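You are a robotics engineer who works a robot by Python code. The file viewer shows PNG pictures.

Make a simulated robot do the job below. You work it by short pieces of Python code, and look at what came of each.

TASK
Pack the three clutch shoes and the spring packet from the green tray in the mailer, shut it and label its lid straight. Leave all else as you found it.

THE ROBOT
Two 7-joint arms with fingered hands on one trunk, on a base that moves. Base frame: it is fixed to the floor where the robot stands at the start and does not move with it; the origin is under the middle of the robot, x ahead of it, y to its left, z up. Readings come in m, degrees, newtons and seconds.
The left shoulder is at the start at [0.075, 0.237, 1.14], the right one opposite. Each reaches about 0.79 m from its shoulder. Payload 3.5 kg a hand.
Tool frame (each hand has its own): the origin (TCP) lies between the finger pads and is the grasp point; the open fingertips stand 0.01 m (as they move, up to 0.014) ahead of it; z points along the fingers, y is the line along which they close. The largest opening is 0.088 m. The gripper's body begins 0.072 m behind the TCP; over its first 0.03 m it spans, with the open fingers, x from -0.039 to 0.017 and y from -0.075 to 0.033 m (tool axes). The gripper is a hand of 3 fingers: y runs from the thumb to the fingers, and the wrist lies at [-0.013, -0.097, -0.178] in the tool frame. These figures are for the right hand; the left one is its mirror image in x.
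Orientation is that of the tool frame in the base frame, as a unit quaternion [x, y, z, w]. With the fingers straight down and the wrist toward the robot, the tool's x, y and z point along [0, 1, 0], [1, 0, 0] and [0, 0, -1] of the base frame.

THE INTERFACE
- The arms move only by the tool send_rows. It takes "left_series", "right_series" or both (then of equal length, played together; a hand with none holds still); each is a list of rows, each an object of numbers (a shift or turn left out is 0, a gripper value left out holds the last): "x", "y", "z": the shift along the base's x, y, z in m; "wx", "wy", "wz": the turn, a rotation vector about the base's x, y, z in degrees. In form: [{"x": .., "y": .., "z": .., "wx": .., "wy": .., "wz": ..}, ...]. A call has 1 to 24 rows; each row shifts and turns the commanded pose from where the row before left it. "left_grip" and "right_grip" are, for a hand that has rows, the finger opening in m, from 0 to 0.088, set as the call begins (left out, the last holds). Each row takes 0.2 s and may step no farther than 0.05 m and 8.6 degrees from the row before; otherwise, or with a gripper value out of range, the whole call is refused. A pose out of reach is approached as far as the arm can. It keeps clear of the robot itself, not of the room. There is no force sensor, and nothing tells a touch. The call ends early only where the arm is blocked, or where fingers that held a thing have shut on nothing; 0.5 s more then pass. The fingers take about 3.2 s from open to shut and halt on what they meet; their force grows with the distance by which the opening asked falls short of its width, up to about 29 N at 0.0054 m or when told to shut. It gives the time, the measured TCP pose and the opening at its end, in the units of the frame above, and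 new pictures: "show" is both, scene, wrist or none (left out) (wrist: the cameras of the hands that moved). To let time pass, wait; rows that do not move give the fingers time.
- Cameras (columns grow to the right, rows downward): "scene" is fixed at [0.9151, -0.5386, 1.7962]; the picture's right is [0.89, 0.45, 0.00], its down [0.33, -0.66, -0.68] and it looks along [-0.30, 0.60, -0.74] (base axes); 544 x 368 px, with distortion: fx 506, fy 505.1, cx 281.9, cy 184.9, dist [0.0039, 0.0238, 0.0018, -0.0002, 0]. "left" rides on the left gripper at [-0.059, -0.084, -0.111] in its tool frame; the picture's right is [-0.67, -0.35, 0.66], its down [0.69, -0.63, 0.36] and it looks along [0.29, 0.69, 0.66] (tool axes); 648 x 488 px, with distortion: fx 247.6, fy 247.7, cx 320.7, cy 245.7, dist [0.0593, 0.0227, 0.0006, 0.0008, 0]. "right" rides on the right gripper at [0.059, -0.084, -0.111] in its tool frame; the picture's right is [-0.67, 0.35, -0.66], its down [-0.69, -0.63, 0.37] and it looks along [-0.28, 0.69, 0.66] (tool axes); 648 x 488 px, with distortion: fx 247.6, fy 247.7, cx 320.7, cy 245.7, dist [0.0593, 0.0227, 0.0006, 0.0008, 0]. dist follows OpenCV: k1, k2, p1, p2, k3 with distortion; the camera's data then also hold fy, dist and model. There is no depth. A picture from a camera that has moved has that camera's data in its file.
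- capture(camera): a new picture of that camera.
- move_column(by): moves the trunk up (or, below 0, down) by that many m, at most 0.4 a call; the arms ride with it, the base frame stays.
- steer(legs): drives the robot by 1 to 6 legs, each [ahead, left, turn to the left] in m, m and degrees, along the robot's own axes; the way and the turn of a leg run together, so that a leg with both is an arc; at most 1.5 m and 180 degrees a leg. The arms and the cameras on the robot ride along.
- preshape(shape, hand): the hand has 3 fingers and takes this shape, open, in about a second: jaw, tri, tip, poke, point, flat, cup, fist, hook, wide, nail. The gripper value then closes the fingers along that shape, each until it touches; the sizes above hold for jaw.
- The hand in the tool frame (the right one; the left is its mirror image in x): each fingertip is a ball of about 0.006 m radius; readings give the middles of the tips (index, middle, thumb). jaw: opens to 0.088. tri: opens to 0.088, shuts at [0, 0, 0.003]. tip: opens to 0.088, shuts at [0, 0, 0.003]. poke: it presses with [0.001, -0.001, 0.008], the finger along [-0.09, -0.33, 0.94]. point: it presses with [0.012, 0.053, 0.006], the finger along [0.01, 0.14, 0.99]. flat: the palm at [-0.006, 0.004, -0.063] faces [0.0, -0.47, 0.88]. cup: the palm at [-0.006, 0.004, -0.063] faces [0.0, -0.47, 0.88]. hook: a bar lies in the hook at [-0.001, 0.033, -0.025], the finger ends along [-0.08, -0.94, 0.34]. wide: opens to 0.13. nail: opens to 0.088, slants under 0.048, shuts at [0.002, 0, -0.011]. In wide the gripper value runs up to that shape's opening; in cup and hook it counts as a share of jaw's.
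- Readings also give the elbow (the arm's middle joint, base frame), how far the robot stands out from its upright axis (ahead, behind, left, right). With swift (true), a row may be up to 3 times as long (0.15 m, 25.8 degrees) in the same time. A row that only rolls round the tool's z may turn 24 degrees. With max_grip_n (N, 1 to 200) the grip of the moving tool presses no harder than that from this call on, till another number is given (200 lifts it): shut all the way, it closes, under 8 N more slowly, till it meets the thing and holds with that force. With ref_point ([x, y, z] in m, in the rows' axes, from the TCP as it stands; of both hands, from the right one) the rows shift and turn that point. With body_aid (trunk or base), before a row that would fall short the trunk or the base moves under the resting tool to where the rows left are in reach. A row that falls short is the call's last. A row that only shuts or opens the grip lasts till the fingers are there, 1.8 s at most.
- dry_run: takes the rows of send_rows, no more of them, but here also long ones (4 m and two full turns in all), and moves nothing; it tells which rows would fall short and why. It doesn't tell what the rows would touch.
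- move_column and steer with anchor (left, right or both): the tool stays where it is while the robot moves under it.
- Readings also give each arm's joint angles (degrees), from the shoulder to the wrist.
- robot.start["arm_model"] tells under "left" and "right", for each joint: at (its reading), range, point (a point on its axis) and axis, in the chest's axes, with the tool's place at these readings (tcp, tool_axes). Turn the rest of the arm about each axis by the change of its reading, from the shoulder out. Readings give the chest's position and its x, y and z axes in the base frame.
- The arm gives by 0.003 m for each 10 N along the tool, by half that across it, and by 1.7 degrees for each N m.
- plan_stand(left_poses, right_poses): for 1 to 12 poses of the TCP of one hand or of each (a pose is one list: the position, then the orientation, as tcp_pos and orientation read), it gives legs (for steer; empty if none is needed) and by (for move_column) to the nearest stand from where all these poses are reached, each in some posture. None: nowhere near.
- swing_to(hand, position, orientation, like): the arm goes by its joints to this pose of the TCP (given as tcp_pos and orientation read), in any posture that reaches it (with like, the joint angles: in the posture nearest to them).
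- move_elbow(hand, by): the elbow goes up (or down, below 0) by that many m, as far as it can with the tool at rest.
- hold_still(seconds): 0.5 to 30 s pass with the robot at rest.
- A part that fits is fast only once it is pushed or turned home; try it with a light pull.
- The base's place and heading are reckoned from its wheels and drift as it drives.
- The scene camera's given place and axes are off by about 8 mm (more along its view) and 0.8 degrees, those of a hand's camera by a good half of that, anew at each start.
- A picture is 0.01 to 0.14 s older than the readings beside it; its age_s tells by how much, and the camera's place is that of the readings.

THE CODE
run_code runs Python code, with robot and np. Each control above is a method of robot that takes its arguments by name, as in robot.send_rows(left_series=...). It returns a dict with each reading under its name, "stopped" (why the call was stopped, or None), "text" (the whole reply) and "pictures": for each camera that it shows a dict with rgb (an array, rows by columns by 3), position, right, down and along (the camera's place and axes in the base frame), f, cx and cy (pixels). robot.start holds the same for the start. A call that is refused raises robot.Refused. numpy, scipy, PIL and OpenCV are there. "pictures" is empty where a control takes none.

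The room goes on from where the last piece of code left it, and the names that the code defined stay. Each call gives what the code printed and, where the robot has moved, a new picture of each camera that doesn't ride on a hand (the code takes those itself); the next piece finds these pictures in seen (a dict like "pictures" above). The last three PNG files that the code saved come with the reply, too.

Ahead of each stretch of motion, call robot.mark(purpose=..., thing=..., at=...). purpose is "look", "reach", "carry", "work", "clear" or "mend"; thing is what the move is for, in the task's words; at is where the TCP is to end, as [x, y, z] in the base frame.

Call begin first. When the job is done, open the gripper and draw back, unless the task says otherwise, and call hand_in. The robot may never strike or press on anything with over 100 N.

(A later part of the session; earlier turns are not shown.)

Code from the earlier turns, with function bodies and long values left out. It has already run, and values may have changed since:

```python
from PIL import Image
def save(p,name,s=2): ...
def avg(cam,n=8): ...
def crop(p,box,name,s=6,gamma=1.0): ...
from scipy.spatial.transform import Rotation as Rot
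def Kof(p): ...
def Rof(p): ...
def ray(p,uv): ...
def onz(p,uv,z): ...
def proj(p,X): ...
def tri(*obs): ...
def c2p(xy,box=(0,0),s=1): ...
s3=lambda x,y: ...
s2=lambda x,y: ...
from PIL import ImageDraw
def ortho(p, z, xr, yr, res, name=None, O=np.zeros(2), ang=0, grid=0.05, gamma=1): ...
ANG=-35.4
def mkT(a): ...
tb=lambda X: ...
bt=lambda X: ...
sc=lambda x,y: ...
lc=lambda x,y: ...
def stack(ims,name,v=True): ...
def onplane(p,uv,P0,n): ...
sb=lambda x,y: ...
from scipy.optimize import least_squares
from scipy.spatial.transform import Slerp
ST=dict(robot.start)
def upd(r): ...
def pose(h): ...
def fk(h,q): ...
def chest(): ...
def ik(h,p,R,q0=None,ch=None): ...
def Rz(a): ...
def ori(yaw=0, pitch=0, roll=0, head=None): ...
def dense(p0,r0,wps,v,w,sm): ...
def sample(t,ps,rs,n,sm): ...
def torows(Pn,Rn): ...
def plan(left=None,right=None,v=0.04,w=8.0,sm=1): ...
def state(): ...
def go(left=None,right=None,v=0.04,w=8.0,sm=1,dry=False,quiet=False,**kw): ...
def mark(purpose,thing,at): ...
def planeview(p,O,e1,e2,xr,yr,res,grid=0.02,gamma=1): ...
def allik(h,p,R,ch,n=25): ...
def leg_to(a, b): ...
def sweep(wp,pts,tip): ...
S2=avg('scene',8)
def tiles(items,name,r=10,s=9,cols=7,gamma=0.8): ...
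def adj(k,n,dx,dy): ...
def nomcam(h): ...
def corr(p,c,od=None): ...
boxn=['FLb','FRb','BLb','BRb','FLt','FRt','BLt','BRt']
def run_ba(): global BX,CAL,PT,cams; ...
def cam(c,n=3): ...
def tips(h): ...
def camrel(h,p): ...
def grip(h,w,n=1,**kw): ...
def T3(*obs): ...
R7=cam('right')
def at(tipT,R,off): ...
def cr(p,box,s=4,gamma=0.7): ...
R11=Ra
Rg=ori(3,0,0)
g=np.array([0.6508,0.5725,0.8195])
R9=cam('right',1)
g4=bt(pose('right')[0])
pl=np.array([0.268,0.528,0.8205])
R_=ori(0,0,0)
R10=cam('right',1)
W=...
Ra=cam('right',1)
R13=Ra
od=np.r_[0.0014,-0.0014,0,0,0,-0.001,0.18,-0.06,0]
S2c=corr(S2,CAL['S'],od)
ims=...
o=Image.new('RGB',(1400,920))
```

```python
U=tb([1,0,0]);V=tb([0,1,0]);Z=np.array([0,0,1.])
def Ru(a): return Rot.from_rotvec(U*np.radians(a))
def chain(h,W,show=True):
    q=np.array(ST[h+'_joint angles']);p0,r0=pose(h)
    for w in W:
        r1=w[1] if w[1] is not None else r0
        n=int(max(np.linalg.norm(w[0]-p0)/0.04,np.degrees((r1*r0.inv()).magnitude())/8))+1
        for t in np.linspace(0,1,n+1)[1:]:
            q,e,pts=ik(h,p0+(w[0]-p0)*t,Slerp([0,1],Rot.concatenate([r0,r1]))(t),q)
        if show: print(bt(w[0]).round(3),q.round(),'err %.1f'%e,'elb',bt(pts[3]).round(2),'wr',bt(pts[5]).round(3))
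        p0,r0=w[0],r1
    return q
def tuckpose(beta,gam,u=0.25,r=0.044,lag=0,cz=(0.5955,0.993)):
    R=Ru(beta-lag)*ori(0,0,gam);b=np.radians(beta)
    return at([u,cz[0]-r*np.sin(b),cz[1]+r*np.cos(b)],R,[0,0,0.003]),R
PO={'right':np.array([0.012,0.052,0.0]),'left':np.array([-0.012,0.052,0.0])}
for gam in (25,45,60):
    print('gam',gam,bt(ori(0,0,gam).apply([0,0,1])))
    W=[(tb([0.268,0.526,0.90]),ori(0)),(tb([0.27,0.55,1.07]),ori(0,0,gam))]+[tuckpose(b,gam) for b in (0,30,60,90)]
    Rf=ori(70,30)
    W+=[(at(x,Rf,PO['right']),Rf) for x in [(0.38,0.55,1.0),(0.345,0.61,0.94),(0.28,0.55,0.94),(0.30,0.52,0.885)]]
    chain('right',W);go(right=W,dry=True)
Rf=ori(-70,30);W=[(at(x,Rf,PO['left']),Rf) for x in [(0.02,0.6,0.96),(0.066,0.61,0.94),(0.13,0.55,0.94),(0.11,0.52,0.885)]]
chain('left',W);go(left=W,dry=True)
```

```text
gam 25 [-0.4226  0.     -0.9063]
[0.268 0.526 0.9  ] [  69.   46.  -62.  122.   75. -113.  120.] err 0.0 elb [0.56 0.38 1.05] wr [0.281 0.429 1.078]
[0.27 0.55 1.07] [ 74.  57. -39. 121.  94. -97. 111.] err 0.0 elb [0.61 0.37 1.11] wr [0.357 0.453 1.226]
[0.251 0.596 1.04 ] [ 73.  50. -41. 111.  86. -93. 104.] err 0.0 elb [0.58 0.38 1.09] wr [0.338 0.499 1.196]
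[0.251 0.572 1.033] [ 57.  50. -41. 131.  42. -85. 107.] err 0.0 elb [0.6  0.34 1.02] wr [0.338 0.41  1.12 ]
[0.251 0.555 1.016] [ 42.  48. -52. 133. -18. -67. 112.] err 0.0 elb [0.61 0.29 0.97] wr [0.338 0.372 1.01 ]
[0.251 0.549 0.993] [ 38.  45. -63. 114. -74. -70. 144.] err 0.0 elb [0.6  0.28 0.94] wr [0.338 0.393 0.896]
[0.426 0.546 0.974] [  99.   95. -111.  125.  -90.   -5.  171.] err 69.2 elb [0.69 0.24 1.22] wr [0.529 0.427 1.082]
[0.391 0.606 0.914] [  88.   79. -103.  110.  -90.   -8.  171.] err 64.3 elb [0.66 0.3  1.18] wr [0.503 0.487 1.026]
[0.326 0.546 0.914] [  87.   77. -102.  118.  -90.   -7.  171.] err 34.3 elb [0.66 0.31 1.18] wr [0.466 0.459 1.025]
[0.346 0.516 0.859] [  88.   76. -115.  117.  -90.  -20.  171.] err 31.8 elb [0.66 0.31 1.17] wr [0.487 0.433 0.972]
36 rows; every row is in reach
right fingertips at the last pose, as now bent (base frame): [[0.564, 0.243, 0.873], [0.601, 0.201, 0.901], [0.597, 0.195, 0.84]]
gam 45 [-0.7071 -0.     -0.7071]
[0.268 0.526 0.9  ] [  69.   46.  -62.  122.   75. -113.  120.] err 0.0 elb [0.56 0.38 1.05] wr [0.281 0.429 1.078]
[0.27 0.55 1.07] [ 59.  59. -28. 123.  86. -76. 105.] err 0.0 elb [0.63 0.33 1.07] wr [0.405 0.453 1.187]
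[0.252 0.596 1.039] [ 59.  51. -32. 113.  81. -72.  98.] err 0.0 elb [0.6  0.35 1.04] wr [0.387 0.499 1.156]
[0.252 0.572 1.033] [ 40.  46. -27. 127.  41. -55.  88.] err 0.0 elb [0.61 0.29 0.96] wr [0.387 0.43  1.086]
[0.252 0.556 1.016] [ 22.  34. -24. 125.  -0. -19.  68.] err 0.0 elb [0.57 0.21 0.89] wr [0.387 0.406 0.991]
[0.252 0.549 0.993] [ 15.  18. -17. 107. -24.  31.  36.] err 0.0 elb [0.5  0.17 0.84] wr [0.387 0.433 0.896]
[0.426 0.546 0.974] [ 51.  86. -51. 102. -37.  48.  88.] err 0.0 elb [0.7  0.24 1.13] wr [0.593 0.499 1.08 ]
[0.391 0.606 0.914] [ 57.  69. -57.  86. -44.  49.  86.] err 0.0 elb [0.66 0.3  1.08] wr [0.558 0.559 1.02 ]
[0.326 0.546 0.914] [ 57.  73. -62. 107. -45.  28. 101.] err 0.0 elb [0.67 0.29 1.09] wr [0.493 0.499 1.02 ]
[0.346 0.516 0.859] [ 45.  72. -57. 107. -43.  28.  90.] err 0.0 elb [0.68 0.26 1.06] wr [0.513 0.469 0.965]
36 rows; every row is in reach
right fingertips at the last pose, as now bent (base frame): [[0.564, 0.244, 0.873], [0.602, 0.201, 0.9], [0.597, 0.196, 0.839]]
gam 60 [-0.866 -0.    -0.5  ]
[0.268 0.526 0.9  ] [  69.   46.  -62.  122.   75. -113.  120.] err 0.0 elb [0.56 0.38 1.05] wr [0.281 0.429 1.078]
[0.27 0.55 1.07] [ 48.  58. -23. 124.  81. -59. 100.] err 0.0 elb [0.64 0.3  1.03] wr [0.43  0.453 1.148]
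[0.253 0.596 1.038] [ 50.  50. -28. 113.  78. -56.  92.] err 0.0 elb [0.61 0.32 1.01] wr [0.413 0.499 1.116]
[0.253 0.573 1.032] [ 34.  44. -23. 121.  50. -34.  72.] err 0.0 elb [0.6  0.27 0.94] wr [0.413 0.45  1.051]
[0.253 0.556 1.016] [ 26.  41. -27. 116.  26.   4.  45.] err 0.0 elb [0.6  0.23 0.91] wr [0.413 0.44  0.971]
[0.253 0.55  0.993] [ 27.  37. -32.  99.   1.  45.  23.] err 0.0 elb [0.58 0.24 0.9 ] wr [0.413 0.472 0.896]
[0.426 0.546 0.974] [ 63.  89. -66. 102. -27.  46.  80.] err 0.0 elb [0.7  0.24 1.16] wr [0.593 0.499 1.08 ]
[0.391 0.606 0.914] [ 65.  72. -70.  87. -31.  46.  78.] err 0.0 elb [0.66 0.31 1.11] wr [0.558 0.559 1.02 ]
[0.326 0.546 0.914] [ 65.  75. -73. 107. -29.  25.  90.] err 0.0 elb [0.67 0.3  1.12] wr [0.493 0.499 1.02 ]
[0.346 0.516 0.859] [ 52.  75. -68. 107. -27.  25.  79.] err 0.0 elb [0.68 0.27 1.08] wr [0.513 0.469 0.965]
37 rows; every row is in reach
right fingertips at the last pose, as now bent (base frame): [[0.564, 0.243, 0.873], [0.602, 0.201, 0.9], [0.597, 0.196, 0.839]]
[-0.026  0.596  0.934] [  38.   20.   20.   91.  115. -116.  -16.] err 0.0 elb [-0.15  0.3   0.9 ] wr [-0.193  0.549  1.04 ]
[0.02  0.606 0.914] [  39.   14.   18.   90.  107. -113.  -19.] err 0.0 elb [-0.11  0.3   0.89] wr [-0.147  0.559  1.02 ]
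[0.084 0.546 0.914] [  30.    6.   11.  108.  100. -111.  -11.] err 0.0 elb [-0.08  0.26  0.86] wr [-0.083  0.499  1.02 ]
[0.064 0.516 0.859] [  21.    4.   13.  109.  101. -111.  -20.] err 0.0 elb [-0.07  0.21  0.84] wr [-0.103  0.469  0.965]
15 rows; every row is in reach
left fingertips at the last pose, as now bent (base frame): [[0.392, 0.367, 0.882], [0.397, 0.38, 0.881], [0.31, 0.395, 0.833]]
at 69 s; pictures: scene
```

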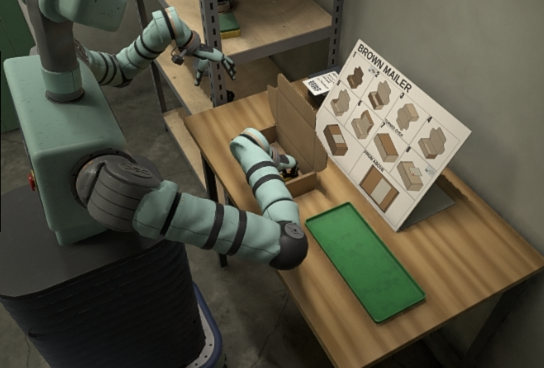

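```python
p=bt(pose('right')[0])
mark('clear','spring packet',tb(p+[0,0,0.06]))
grip('right',0.069)
go(right=[(tb(p+[0,0,0.015]),None,0.01),(tb(p+[0,-0.003,0.06]),None,0.03)],quiet=True)
R14=cam('right',1)
GAM=28
t0=tuckpose(0,GAM)
mark('reach','tuck flap of the mailer',t0[0])
go(right=[(tb([0.268,0.53,1.0]),ori(0,0,18)),(tb([0.266,0.555,1.078]),t0[1]),(t0[0]+tb([0.012,0,0.036]),t0[1],0.025),(t0[0]+tb([0.009,0,0.025]),t0[1],0.012)],sm=1,right_grip=0.026)
R15=cam('right',2);save(R15,'a.png');print(tips('right'))
Sa=cam('scene',3);crop(Sa,(220,55,360,215),'b.png',6,0.8)
```

```text
right opening 0.0681 [[0.0005, 0.0412, 0.0037], [-0.008, -0.0035, -0.0396], [0.0001, -0.0411, 0.0021]] t 70.7
left tcp(t) [-0.0466  0.4867  0.9586] y [0.184 0.983 0.003] z [-0.003  0.003 -1.   ] open 0.0877 q [31.8, 43.4, -3.7, 137.7, 94.9, -136.6, 86.2] elb [-0.245  0.268  0.944]
right tcp(t) [0.2614 0.5956 1.0642] y [ 0.001  1.    -0.002] z [-0.464 -0.001 -0.886] open 0.0261 q [73.7, 53.2, -39.1, 111.6, 89.8, -91.9, 103.6] elb [0.59  0.377 1.104]
[[0.2601 0.6143 1.0613]
 [0.2869 0.5922 1.0956]
 [0.2607 0.5748 1.0627]]
at 74 s; pictures: scene, a.png, b.png
```

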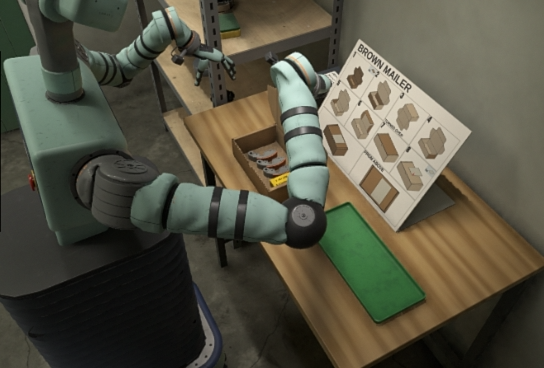

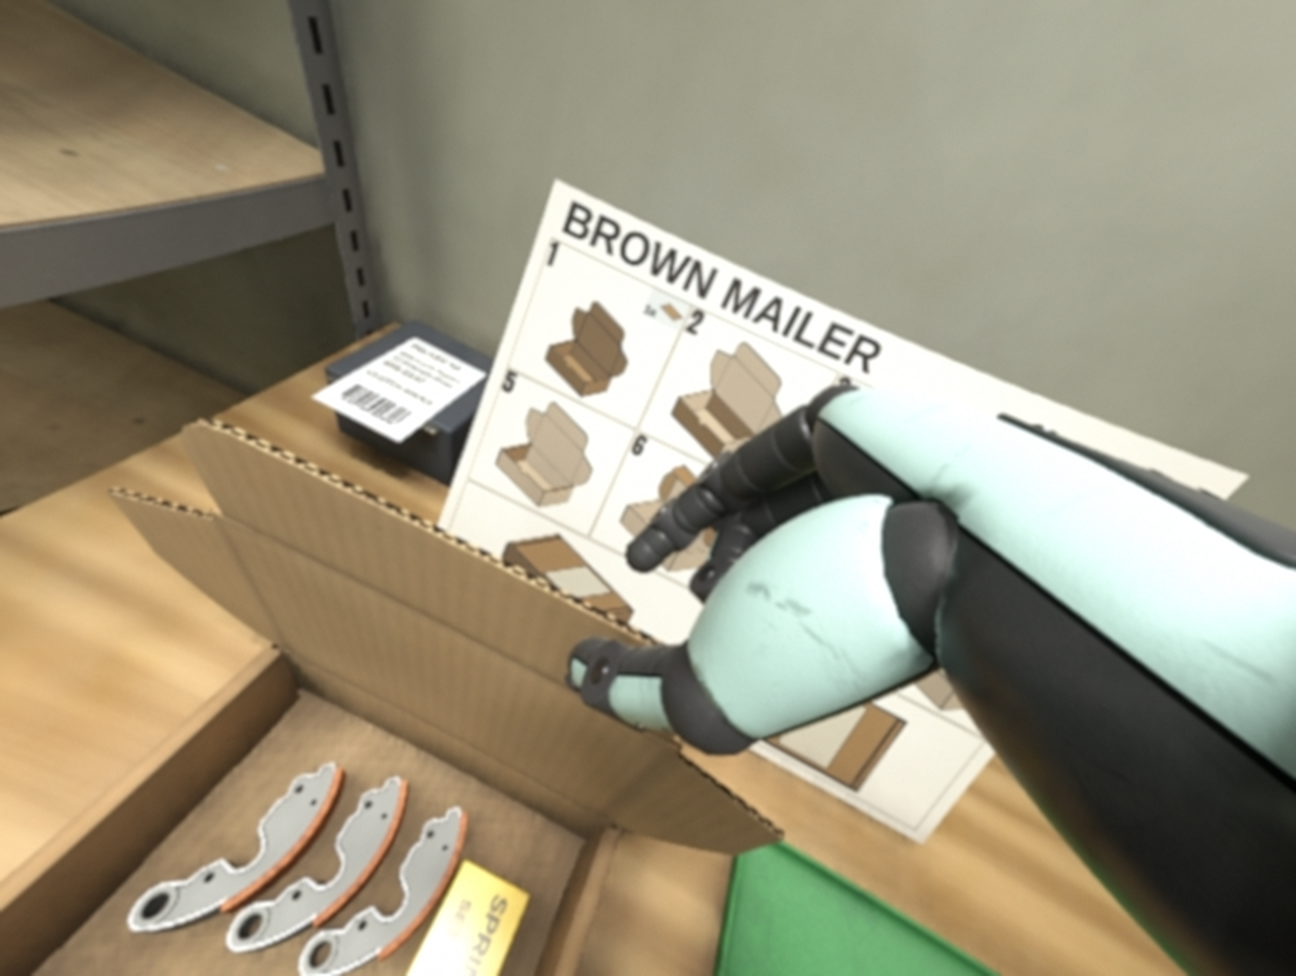

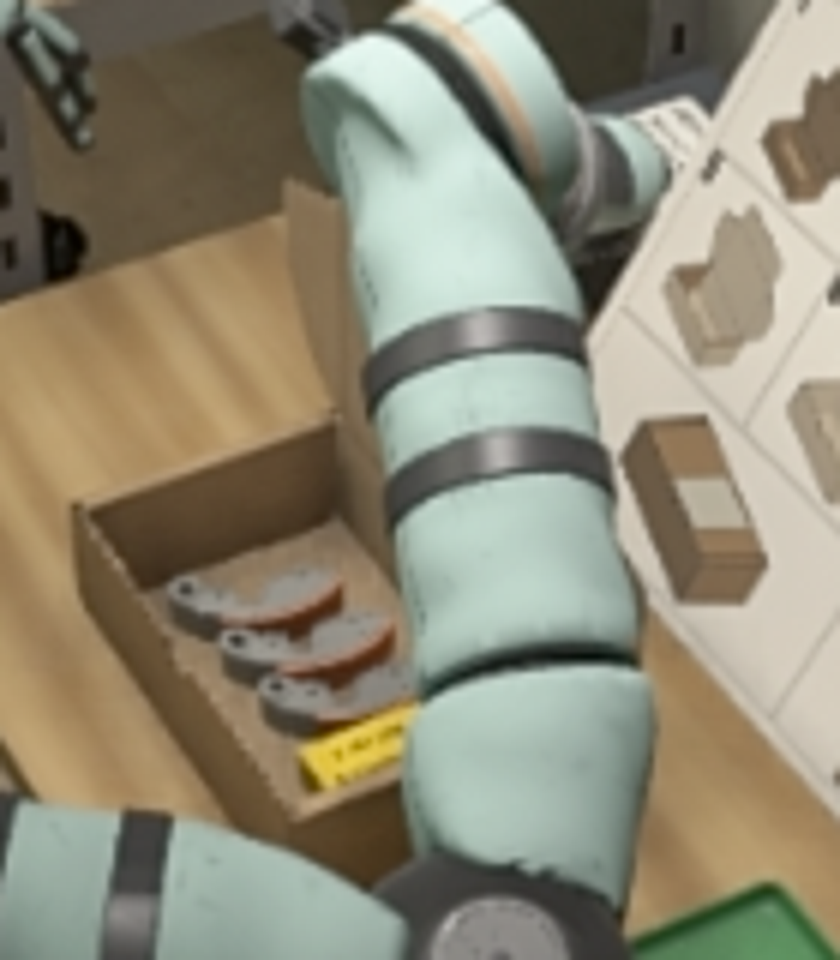

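```python
BP=dict(u=0.2058,v=0.5925,yaw=-0.55,phi=91.2,beta=0,tl=0,tr=0)
ZH=0.865;LL=0.128;HW=0.0955
def bw(P,B=None):
    B=B or BP;return np.asarray(P,float)@mkT(B['yaw']).T+[B['u'],B['v'],0]
def lidp(a,s,n,B=None):
    # a along width, s along lid, n toward the inner face side
    B=B or BP;f=np.radians(B['phi']);return bw([a,-s*np.cos(f)-n*np.sin(f),ZH+s*np.sin(f)-n*np.cos(f)],B)
def tuckp(a,r,o=0,B=None):
    B=B or BP;b=np.radians(B['beta']);return lidp(a,LL+r*np.cos(b)+o*np.sin(b),r*np.sin(b)-o*np.cos(b),B)
def flapp(sg,s,r,o=0,B=None):
    B=B or BP;t=np.radians(B['tr' if sg>0 else 'tl']);return lidp(sg*(HW+r*np.cos(t)+o*np.sin(t)),s,r*np.sin(t)-o*np.cos(t),B)
FL=[(0.002,0),(0.006,0.012),(0.014,0.025),(0.025,0.036),(0.055,0.053),(0.102,0.053),(0.121,0)]
TK=[(-.093,0),(-.092,.04),(-.086,.051),(-.074,.056),(.074,.056),(.086,.051),(.092,.04),(.093,0)]
def model(B=None):
    B=B or BP;ls=[]
    for z in (0.8038,0.8641): ls.append(bw([[-.109,-.1315,z],[.109,-.1315,z],[.109,.0025,z],[-.109,.0025,z],[-.109,-.1315,z]],B))
    ls.append(bw([[-.098,0,.8641],[-.098,-.126,.8641],[.098,-.126,.8641],[.098,0,.8641]],B))
    ls.append(np.array([lidp(a,s,0,B) for a,s in [(-HW,0),(HW,0),(HW,LL),(-HW,LL),(-HW,0)]]))
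    ls.append(np.array([tuckp(a,r,0,B) for a,r in TK]))
    for sg in (-1,1): ls.append(np.array([flapp(sg,s,r,0,B) for s,r in FL]))
    return ls
def over(p,box=None,s=2,B=None,gamma=0.8,ls=None):
    box=box or (0,0,p['rgb'].shape[1],p['rgb'].shape[0]);im=cr(p,box,s,gamma);d=ImageDraw.Draw(im)
    for l in (ls if ls is not None else model(B)):
        for a,b in zip(l[:-1],l[1:]):
            uv=proj(p,tb(np.linspace(a,b,max(2,int(np.linalg.norm(b-a)/0.004)))))
            for x,y in (uv-box[:2]+.5)*s-.5:
                if 0<x<im.width and 0<y<im.height: d.rectangle([x,y,x+1,y+1],fill=(0,255,255))
    return im
over(R15).save('a.png');over(cams['L2']).save('b.png');over(S2c,(220,55,360,215),6).save('c.png')
```

```text
at 74 s; pictures: a.png, b.png, c.png
```

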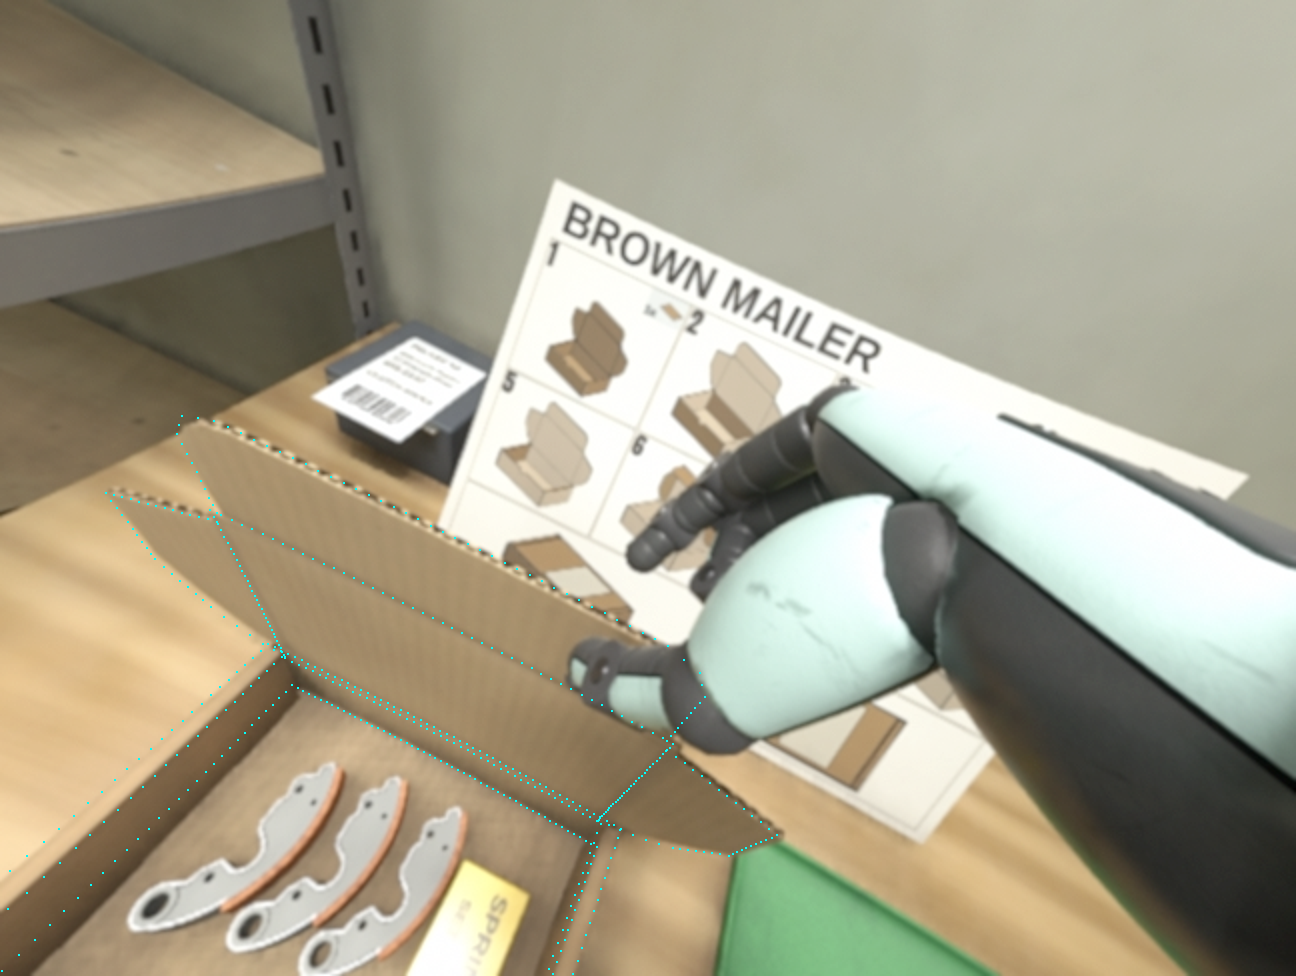

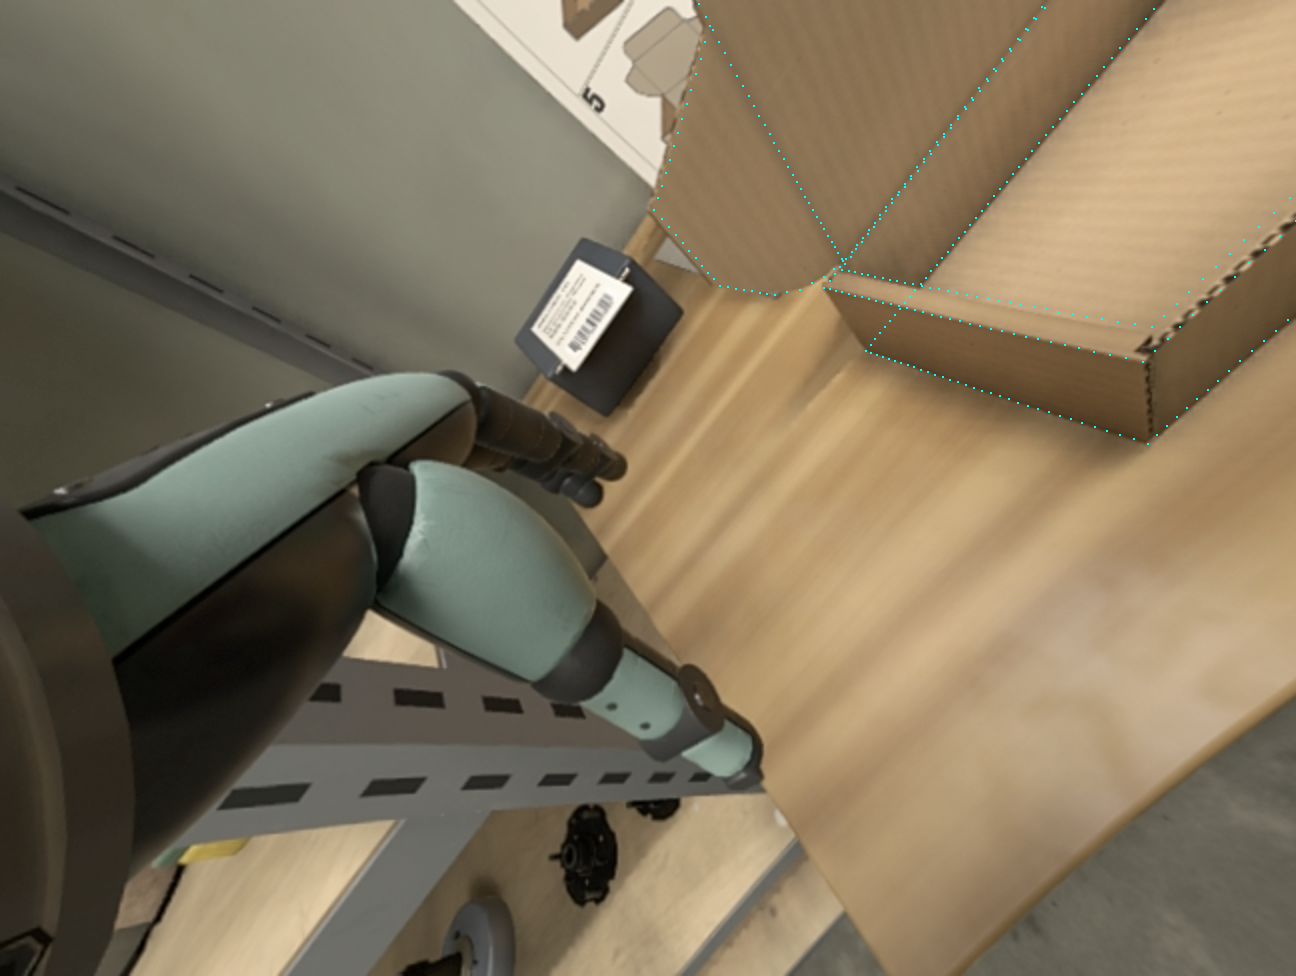

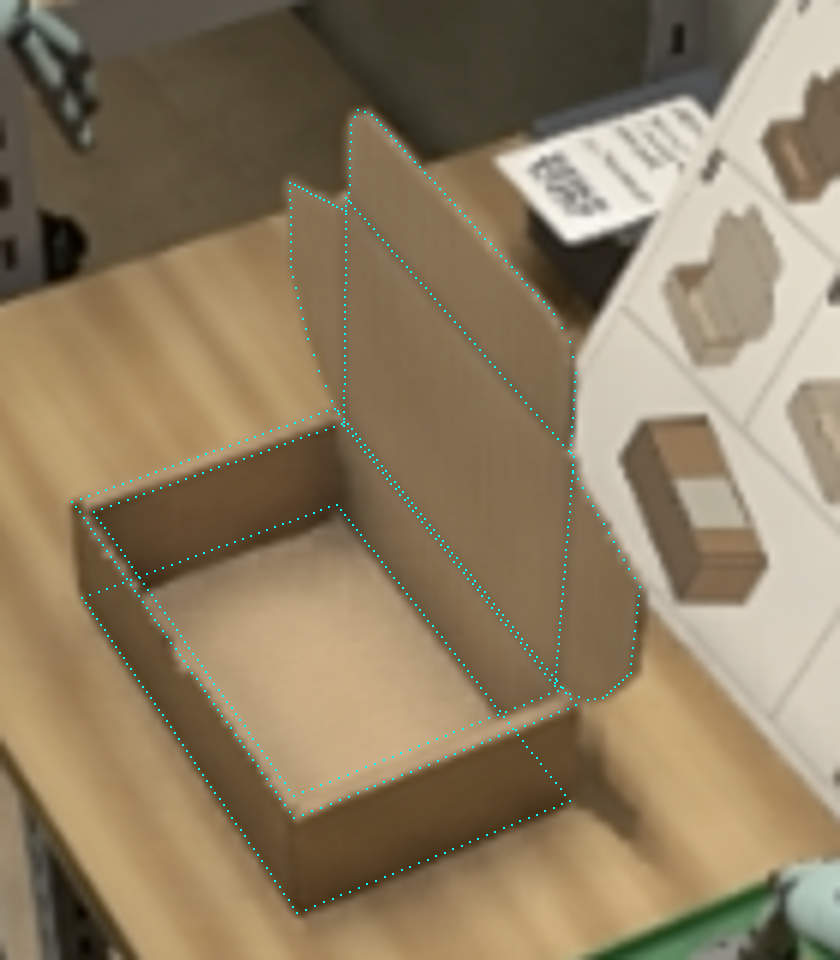

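```python
CZ=(0.595,0.993)
t0=tuckpose(0,GAM,r=0.043,cz=CZ)
go(right=[t0],v=0.01,right_grip=0.016,quiet=True)
grip('right',0.0,max_grip_n=10);print(tips('right'))
W=[tuckpose(b,GAM,r=0.043,cz=CZ) for b in np.arange(5,51,5)]
mark('work','tuck flap of the mailer',tuckpose(95,GAM)[0])
go(right=W,w=6)
print(ST['right_opening'],ST['right_fingertips'])
def look(B=None,left=True,sbox=(205,55,360,215)):
    global Ra,La,Sa
    Ra=cam('right',1);La=cam('left',1);Sa=cam('scene',3)
    over(Ra,B=B,s=1.6).save('a.png');over(Sa,sbox,6,B=B).save('c.png')
    if left: over(La,B=B,s=1.6).save('b.png')
BP['beta']=50;look(left=False)
```

```text
right opening 0.0 [[0.0009, 0.0049, 0.0041], [-0.0073, -0.003, -0.0405], [0.0001, -0.0057, 0.0017]] t 76.7
[[0.25   0.6012 1.0345]
 [0.2781 0.5932 1.07  ]
 [0.2518 0.5906 1.0362]]
left tcp(t) [-0.0454  0.4857  0.9578] y [0.184 0.983 0.003] z [-0.003  0.003 -1.   ] open 0.0877 q [31.8, 43.1, -3.8, 137.3, 94.6, -136.6, 85.8] elb [-0.244  0.268  0.94 ]
right tcp(t) [0.2505 0.5582 1.0274] y [-0.004  0.642  0.767] z [-0.471  0.675 -0.568] open 0.0014 q [41.8, 47.4, -42.4, 134.8, 3.7, -67.0, 102.0] elb [0.608 0.29  0.967]
0.0014 [[0.0028, 0.0079, 0.0042], [-0.0062, -0.0021, -0.0484], [0.0017, -0.0033, 0.0012]]
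at 79 s; pictures: scene, a.png, c.png
```

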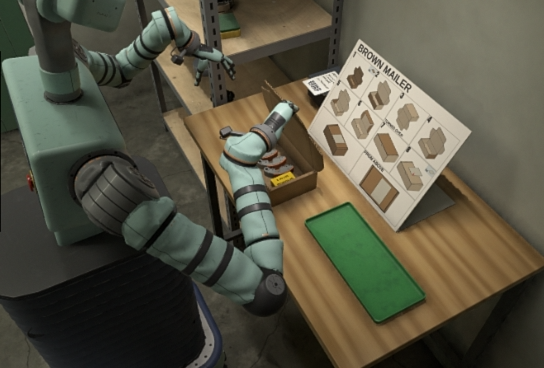

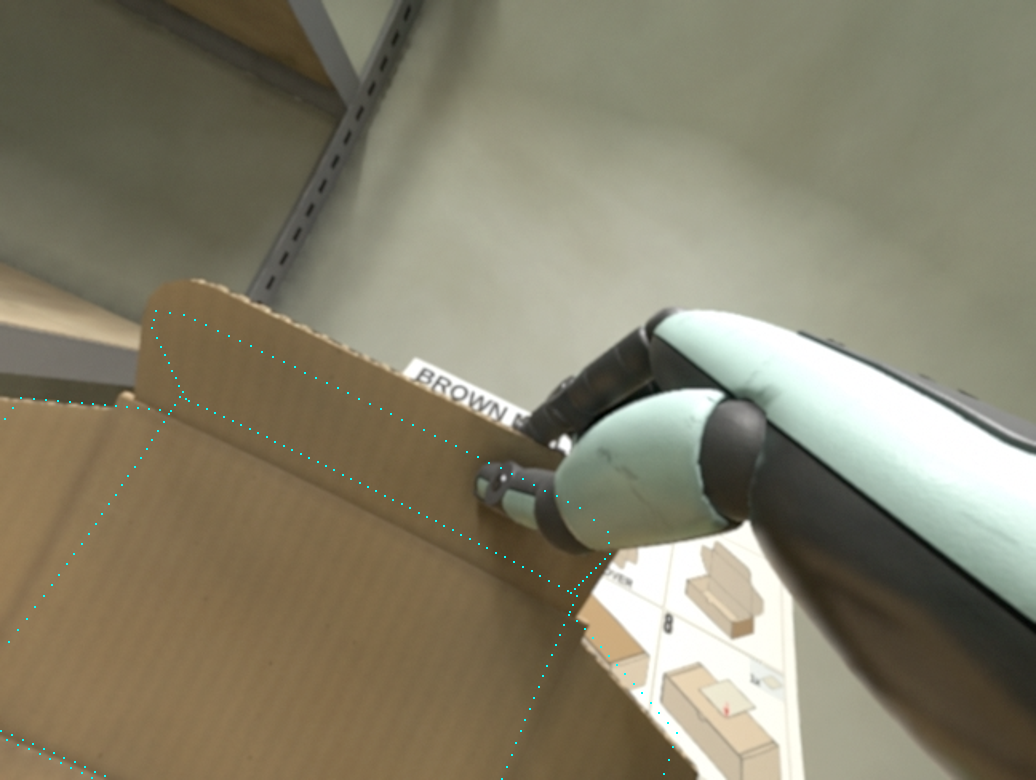

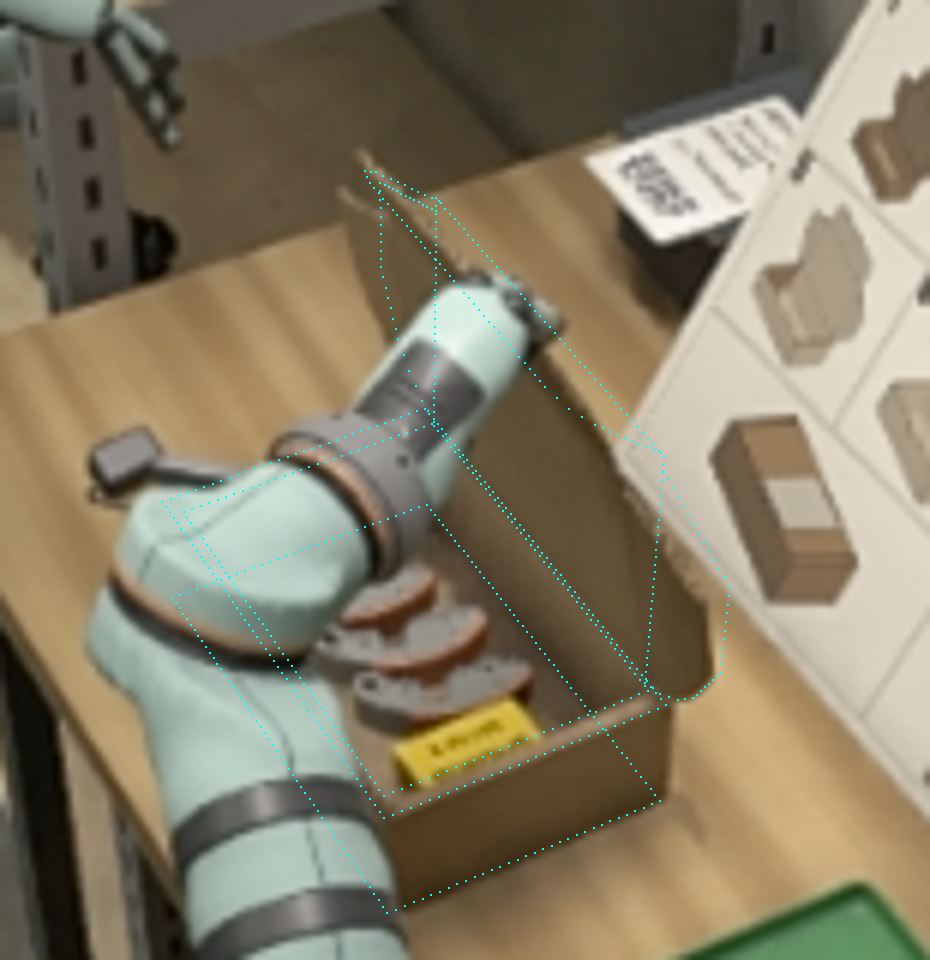

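```python
def feat(n,B):
    if n in boxn: return bw([.109 if n[1]=='R' else -.109,.0025 if n[0]=='B' else -.1315,.8641 if n[2]=='t' else .8038],B)
    if n[0]=='t': return tuckp(n[1],n[2],0,B)
    if n[0]=='f': return flapp(n[1],n[2],n[3],0,B)
    if n[0]=='l': return lidp(n[1],n[2],0,B)
    if n[0]=='b': return bw(n[1:],B)
def fit(obs,keys,setit=True):
    # obs: (picture, feature or (feature, feature) line, pixel)
    sc_=np.array([0.001 if k in 'uv' else 1 for k in keys])
    def f(x):
        B=dict(BP);B.update({k:BP[k]+v for k,v in zip(keys,x*sc_)});r=[]
        for p,n,uv in obs:
            if isinstance(n,list):
                a,b=tb(feat(n[0],B)),tb(feat(n[1],B));o,d=ray(p,uv);m=np.cross(a-o,b-o);r.append(p['f']*d@m/np.linalg.norm(m))
            else: r+=list(proj(p,tb(feat(n,B)))[0]-uv)
        return np.r_[r,x*0.005]
    s=least_squares(f,np.zeros(len(keys)),loss='soft_l1');new={k:round(float(BP[k]+v),4) for k,v in zip(keys,s.x*sc_)}
    print(new,s.fun[:-len(keys)].round(1))
    if setit: BP.update(new)
h16=lambda x,y:c2p((x,y),s=1.6); s6=lambda x,y:c2p((x,y),(205,55),6)
TOP=[('t',-.07,.056),('t',.07,.056)];FLO=('f',-1,.102,.053);FRO=('f',1,.102,.053)
fit([(Ra,('t',-.093,0),h16(135,402)),(Ra,('t',.093,0),h16(578,617)),(Ra,TOP,h16(220,289)),(Ra,TOP,h16(400,372)),(Ra,[('l',-HW,0),('l',-HW,.1)],h16(0,625)),
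 (Sa,FLO,s6(342,187)),(Sa,'BRt',s6(672,705)),(Sa,'BRb',s6(670,797)),(Sa,'FRb',s6(400,908)),(Sa,FRO,s6(708,600))],['u','v','yaw','phi','beta'])
look();print(tips('right'),tuckp(0.04,0.043))
```

```text
{'u': 0.2069, 'v': 0.5937, 'yaw': 0.8182, 'phi': 81.8995, 'beta': 14.2975} [-0.2 -2.1  0.2 -0.4  0.9 -0.7 -1.3  0.3  1.8  0.5 -0.3 -0.3  0.3 -0.1  1.3 -0.5  0.2]
[[0.2461 0.5651 1.0319]
 [0.2788 0.5265 1.0514]
 [0.2485 0.5563 1.0247]] [0.2474 0.5599 1.0315]
at 79 s; pictures: a.png, c.png, b.png
```

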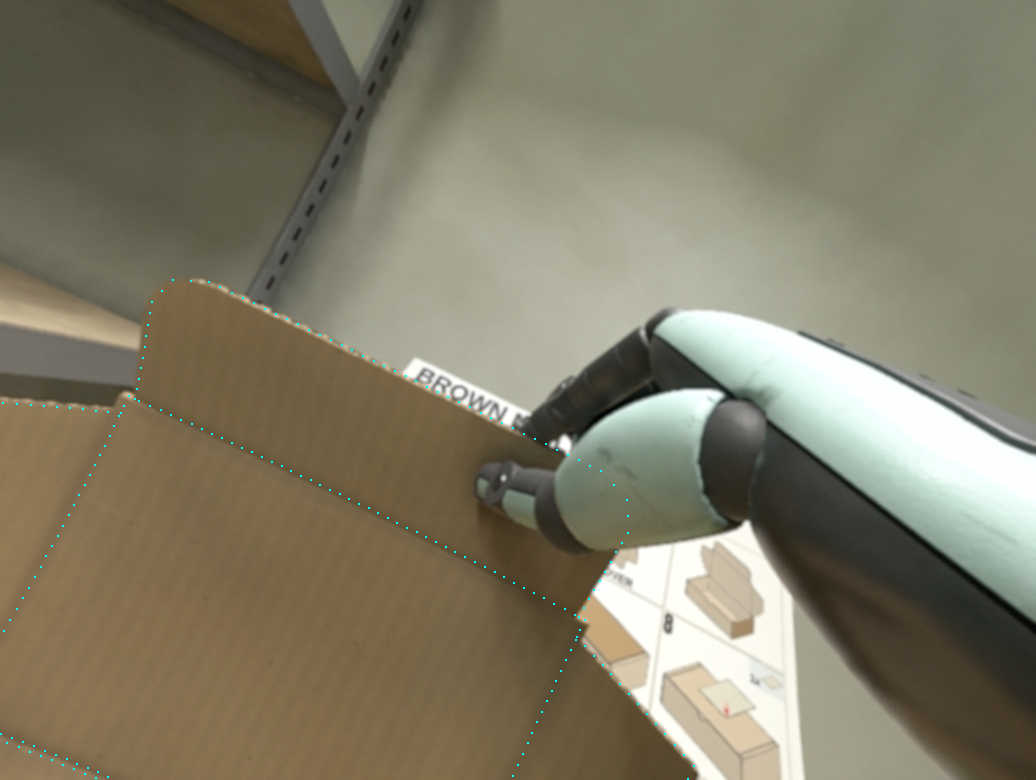

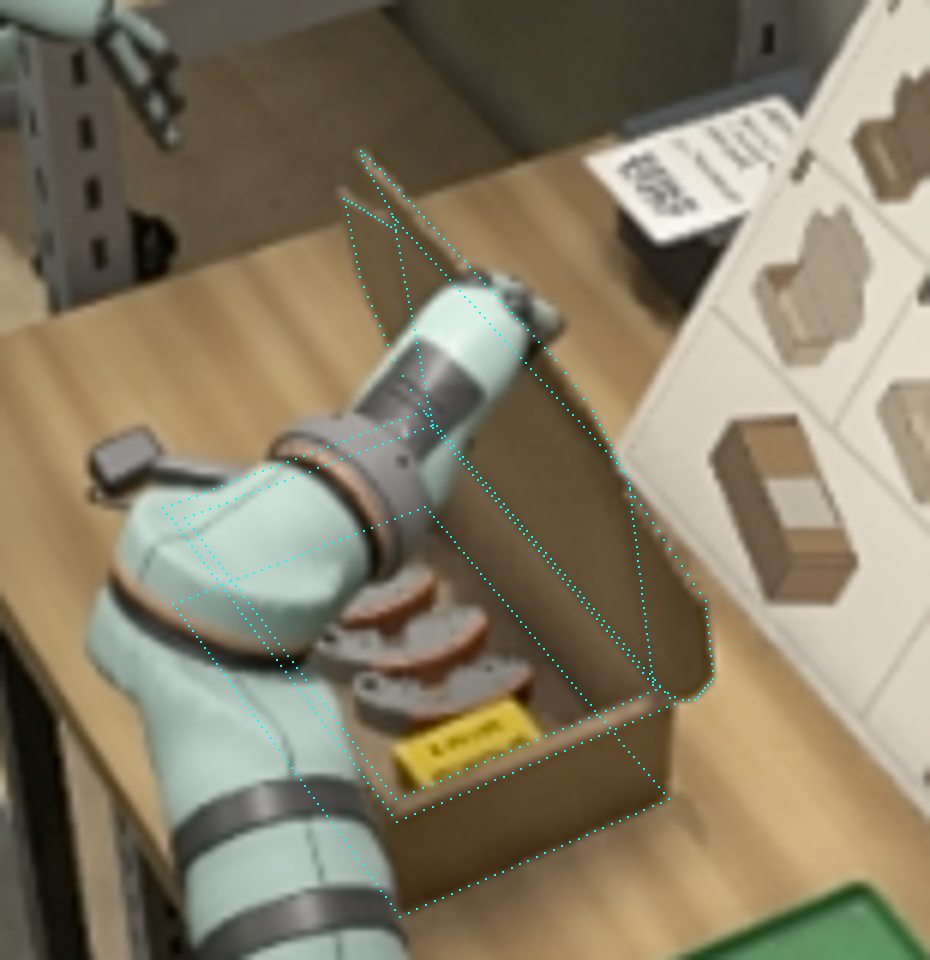

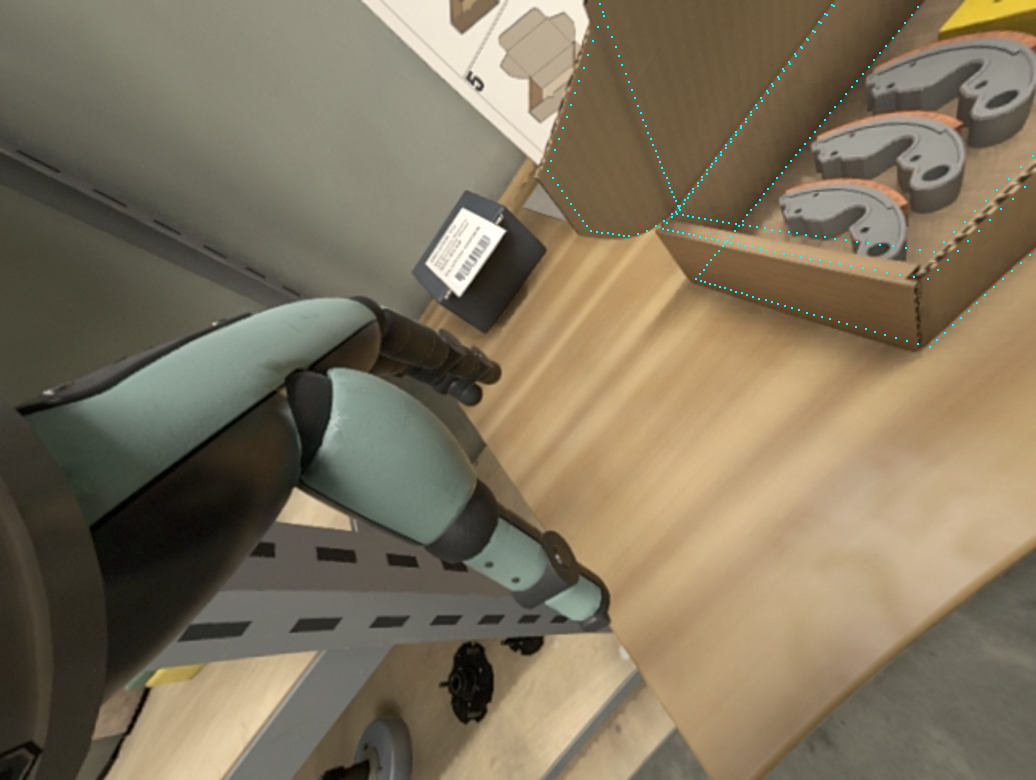

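```python
BP.update(u=0.2062,v=0.5937,yaw=0.3)
def tpose(beta,phi,pitch,r=0.040,a=0.042,off=(0.002,0.0015,0.003)):
    B=dict(BP,beta=beta,phi=phi);R=Ru(pitch)*ori(0,0,GAM);return at(tuckp(a,r,0,B),R,off),R
W=[tpose(30,83.5,55),tpose(45,85.5,61),tpose(60,87.5,68)]
print([bt(w[0]) for w in W])
go(right=W,w=4,v=0.005)
print(ST['right_opening'],ST['right_fingertips'],tips('right'))
BP.update(beta=60,phi=87.5);look()
```

```text
[array([0.2516, 0.5534, 1.0241]), array([0.2516, 0.5512, 1.0181]), array([0.2516, 0.5507, 1.0106])]
left tcp(t) [-0.0451  0.486   0.958 ] y [0.184 0.983 0.003] z [-0.003  0.003 -1.   ] open 0.0877 q [31.6, 42.9, -3.8, 137.3, 94.4, -136.5, 85.6] elb [-0.241  0.265  0.941]
right tcp(t) [0.2529 0.5479 1.0083] y [0.004 0.372 0.928] z [-0.475  0.818 -0.326] open 0.0001 q [31.3, 44.1, -46.4, 128.9, -40.0, -51.5, 112.6] elb [0.603 0.248 0.926]
0.0001 [[0.0062, 0.0075, 0.0036], [-0.0075, -0.002, -0.0497], [0.0021, -0.0033, 0.0021]] [[0.2457 0.5509 1.0152]
 [0.2831 0.5098 1.0213]
 [0.25   0.5474 1.0049]]
at 81 s; pictures: scene, a.png, c.png, b.png
```

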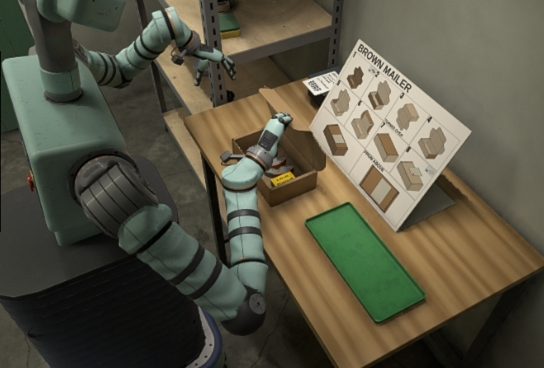

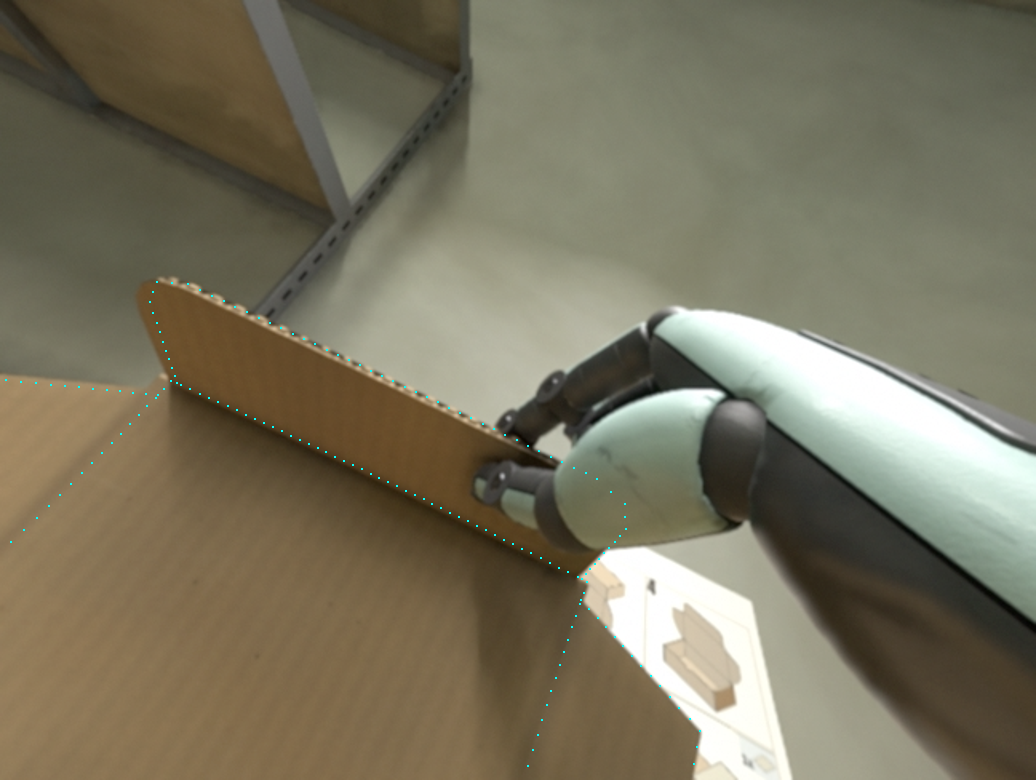

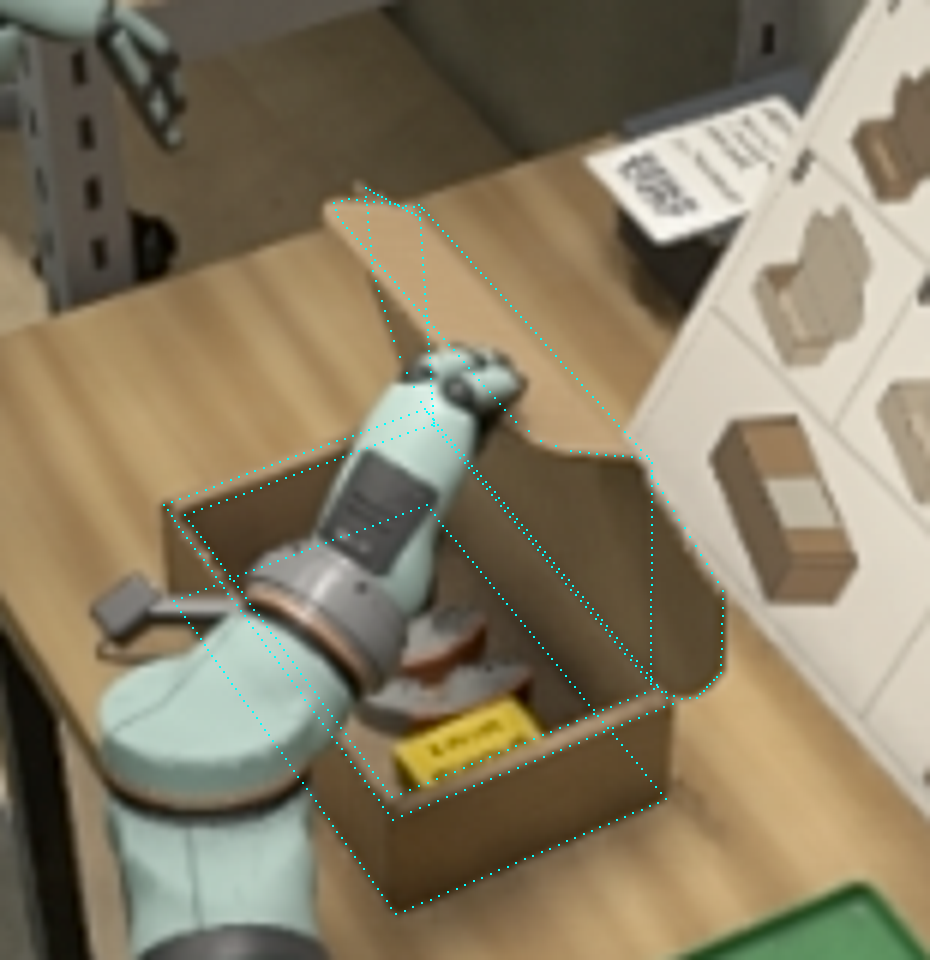

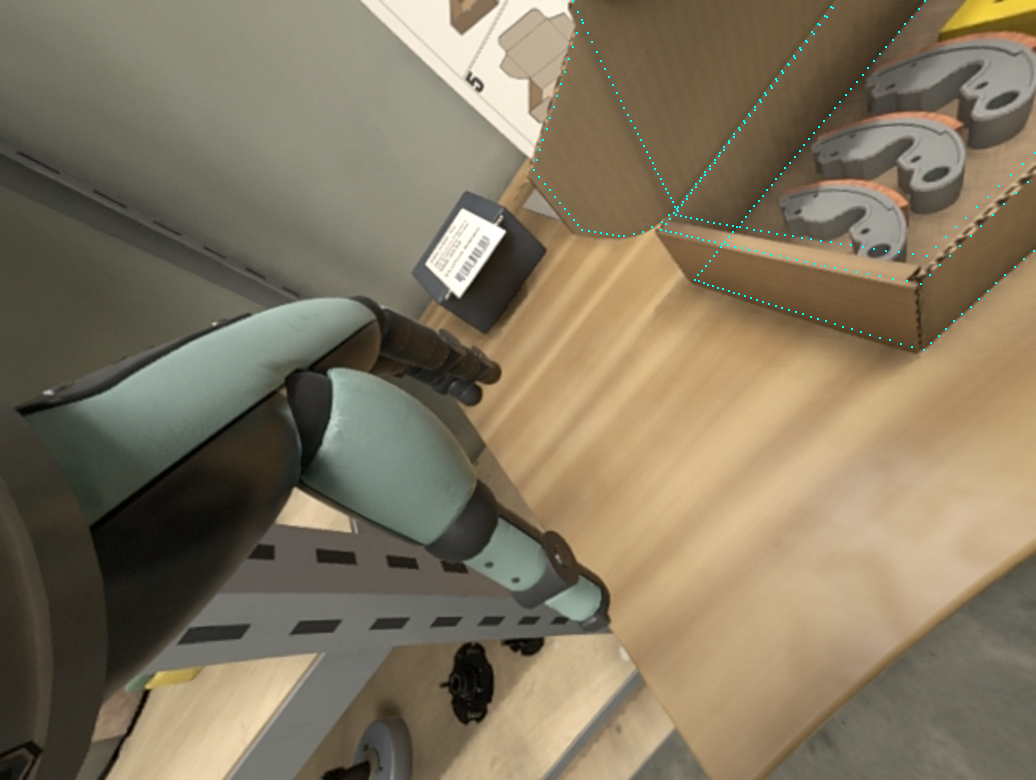

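```python
W=[tpose(75,89,73,off=(0.004,0.002,0.003)),tpose(90,91,78,off=(0.004,0.002,0.003)),tpose(106,93,82,off=(0.004,0.002,0.003)),tpose(122,95,85,off=(0.004,0.002,0.003))]
chain('right',W)
go(right=W,w=4,v=0.008)
print(ST['right_opening'],ST['right_fingertips'],tips('right'))
BP.update(beta=122,phi=95);look()
```

```text
[0.253 0.552 1.001] [ 30.  43. -48. 124. -54. -49. 121.] err 0.0 elb [0.6  0.24 0.92] wr [0.348 0.379 0.953]
[0.253 0.555 0.992] [ 30.  43. -50. 119. -67. -50. 131.] err 0.0 elb [0.6  0.24 0.92] wr [0.348 0.387 0.929]
[0.253 0.561 0.982] [ 31.  42. -52. 114. -76. -52. 140.] err 0.0 elb [0.59 0.25 0.92] wr [0.348 0.398 0.907]
[0.253 0.568 0.972] [ 33.  41. -53. 109. -82. -55. 147.] err 0.0 elb [0.59 0.25 0.92] wr [0.348 0.41  0.889]
left tcp(t) [-0.0456  0.4858  0.9579] y [0.184 0.983 0.003] z [-0.003  0.003 -1.   ] open 0.0877 q [31.6, 42.9, -3.8, 137.3, 94.3, -136.5, 85.5] elb [-0.241  0.265  0.941]
right tcp(t) [0.2521 0.5697 0.9735] y [0.001 0.082 0.997] z [-0.47   0.88  -0.072] open 0.0007 q [30.0, 38.9, -49.8, 109.4, -86.2, -51.4, 146.4] elb [0.584 0.244 0.908]
0.0007 [[0.0062, 0.0075, 0.0036], [-0.0075, -0.002, -0.0497], [0.002, -0.0047, 0.0014]] [[0.2449 0.5706 0.981 ]
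 [0.282  0.5294 0.9748]
 [0.2496 0.5697 0.9688]]
at 83 s; pictures: scene, a.png, c.png, b.png
```

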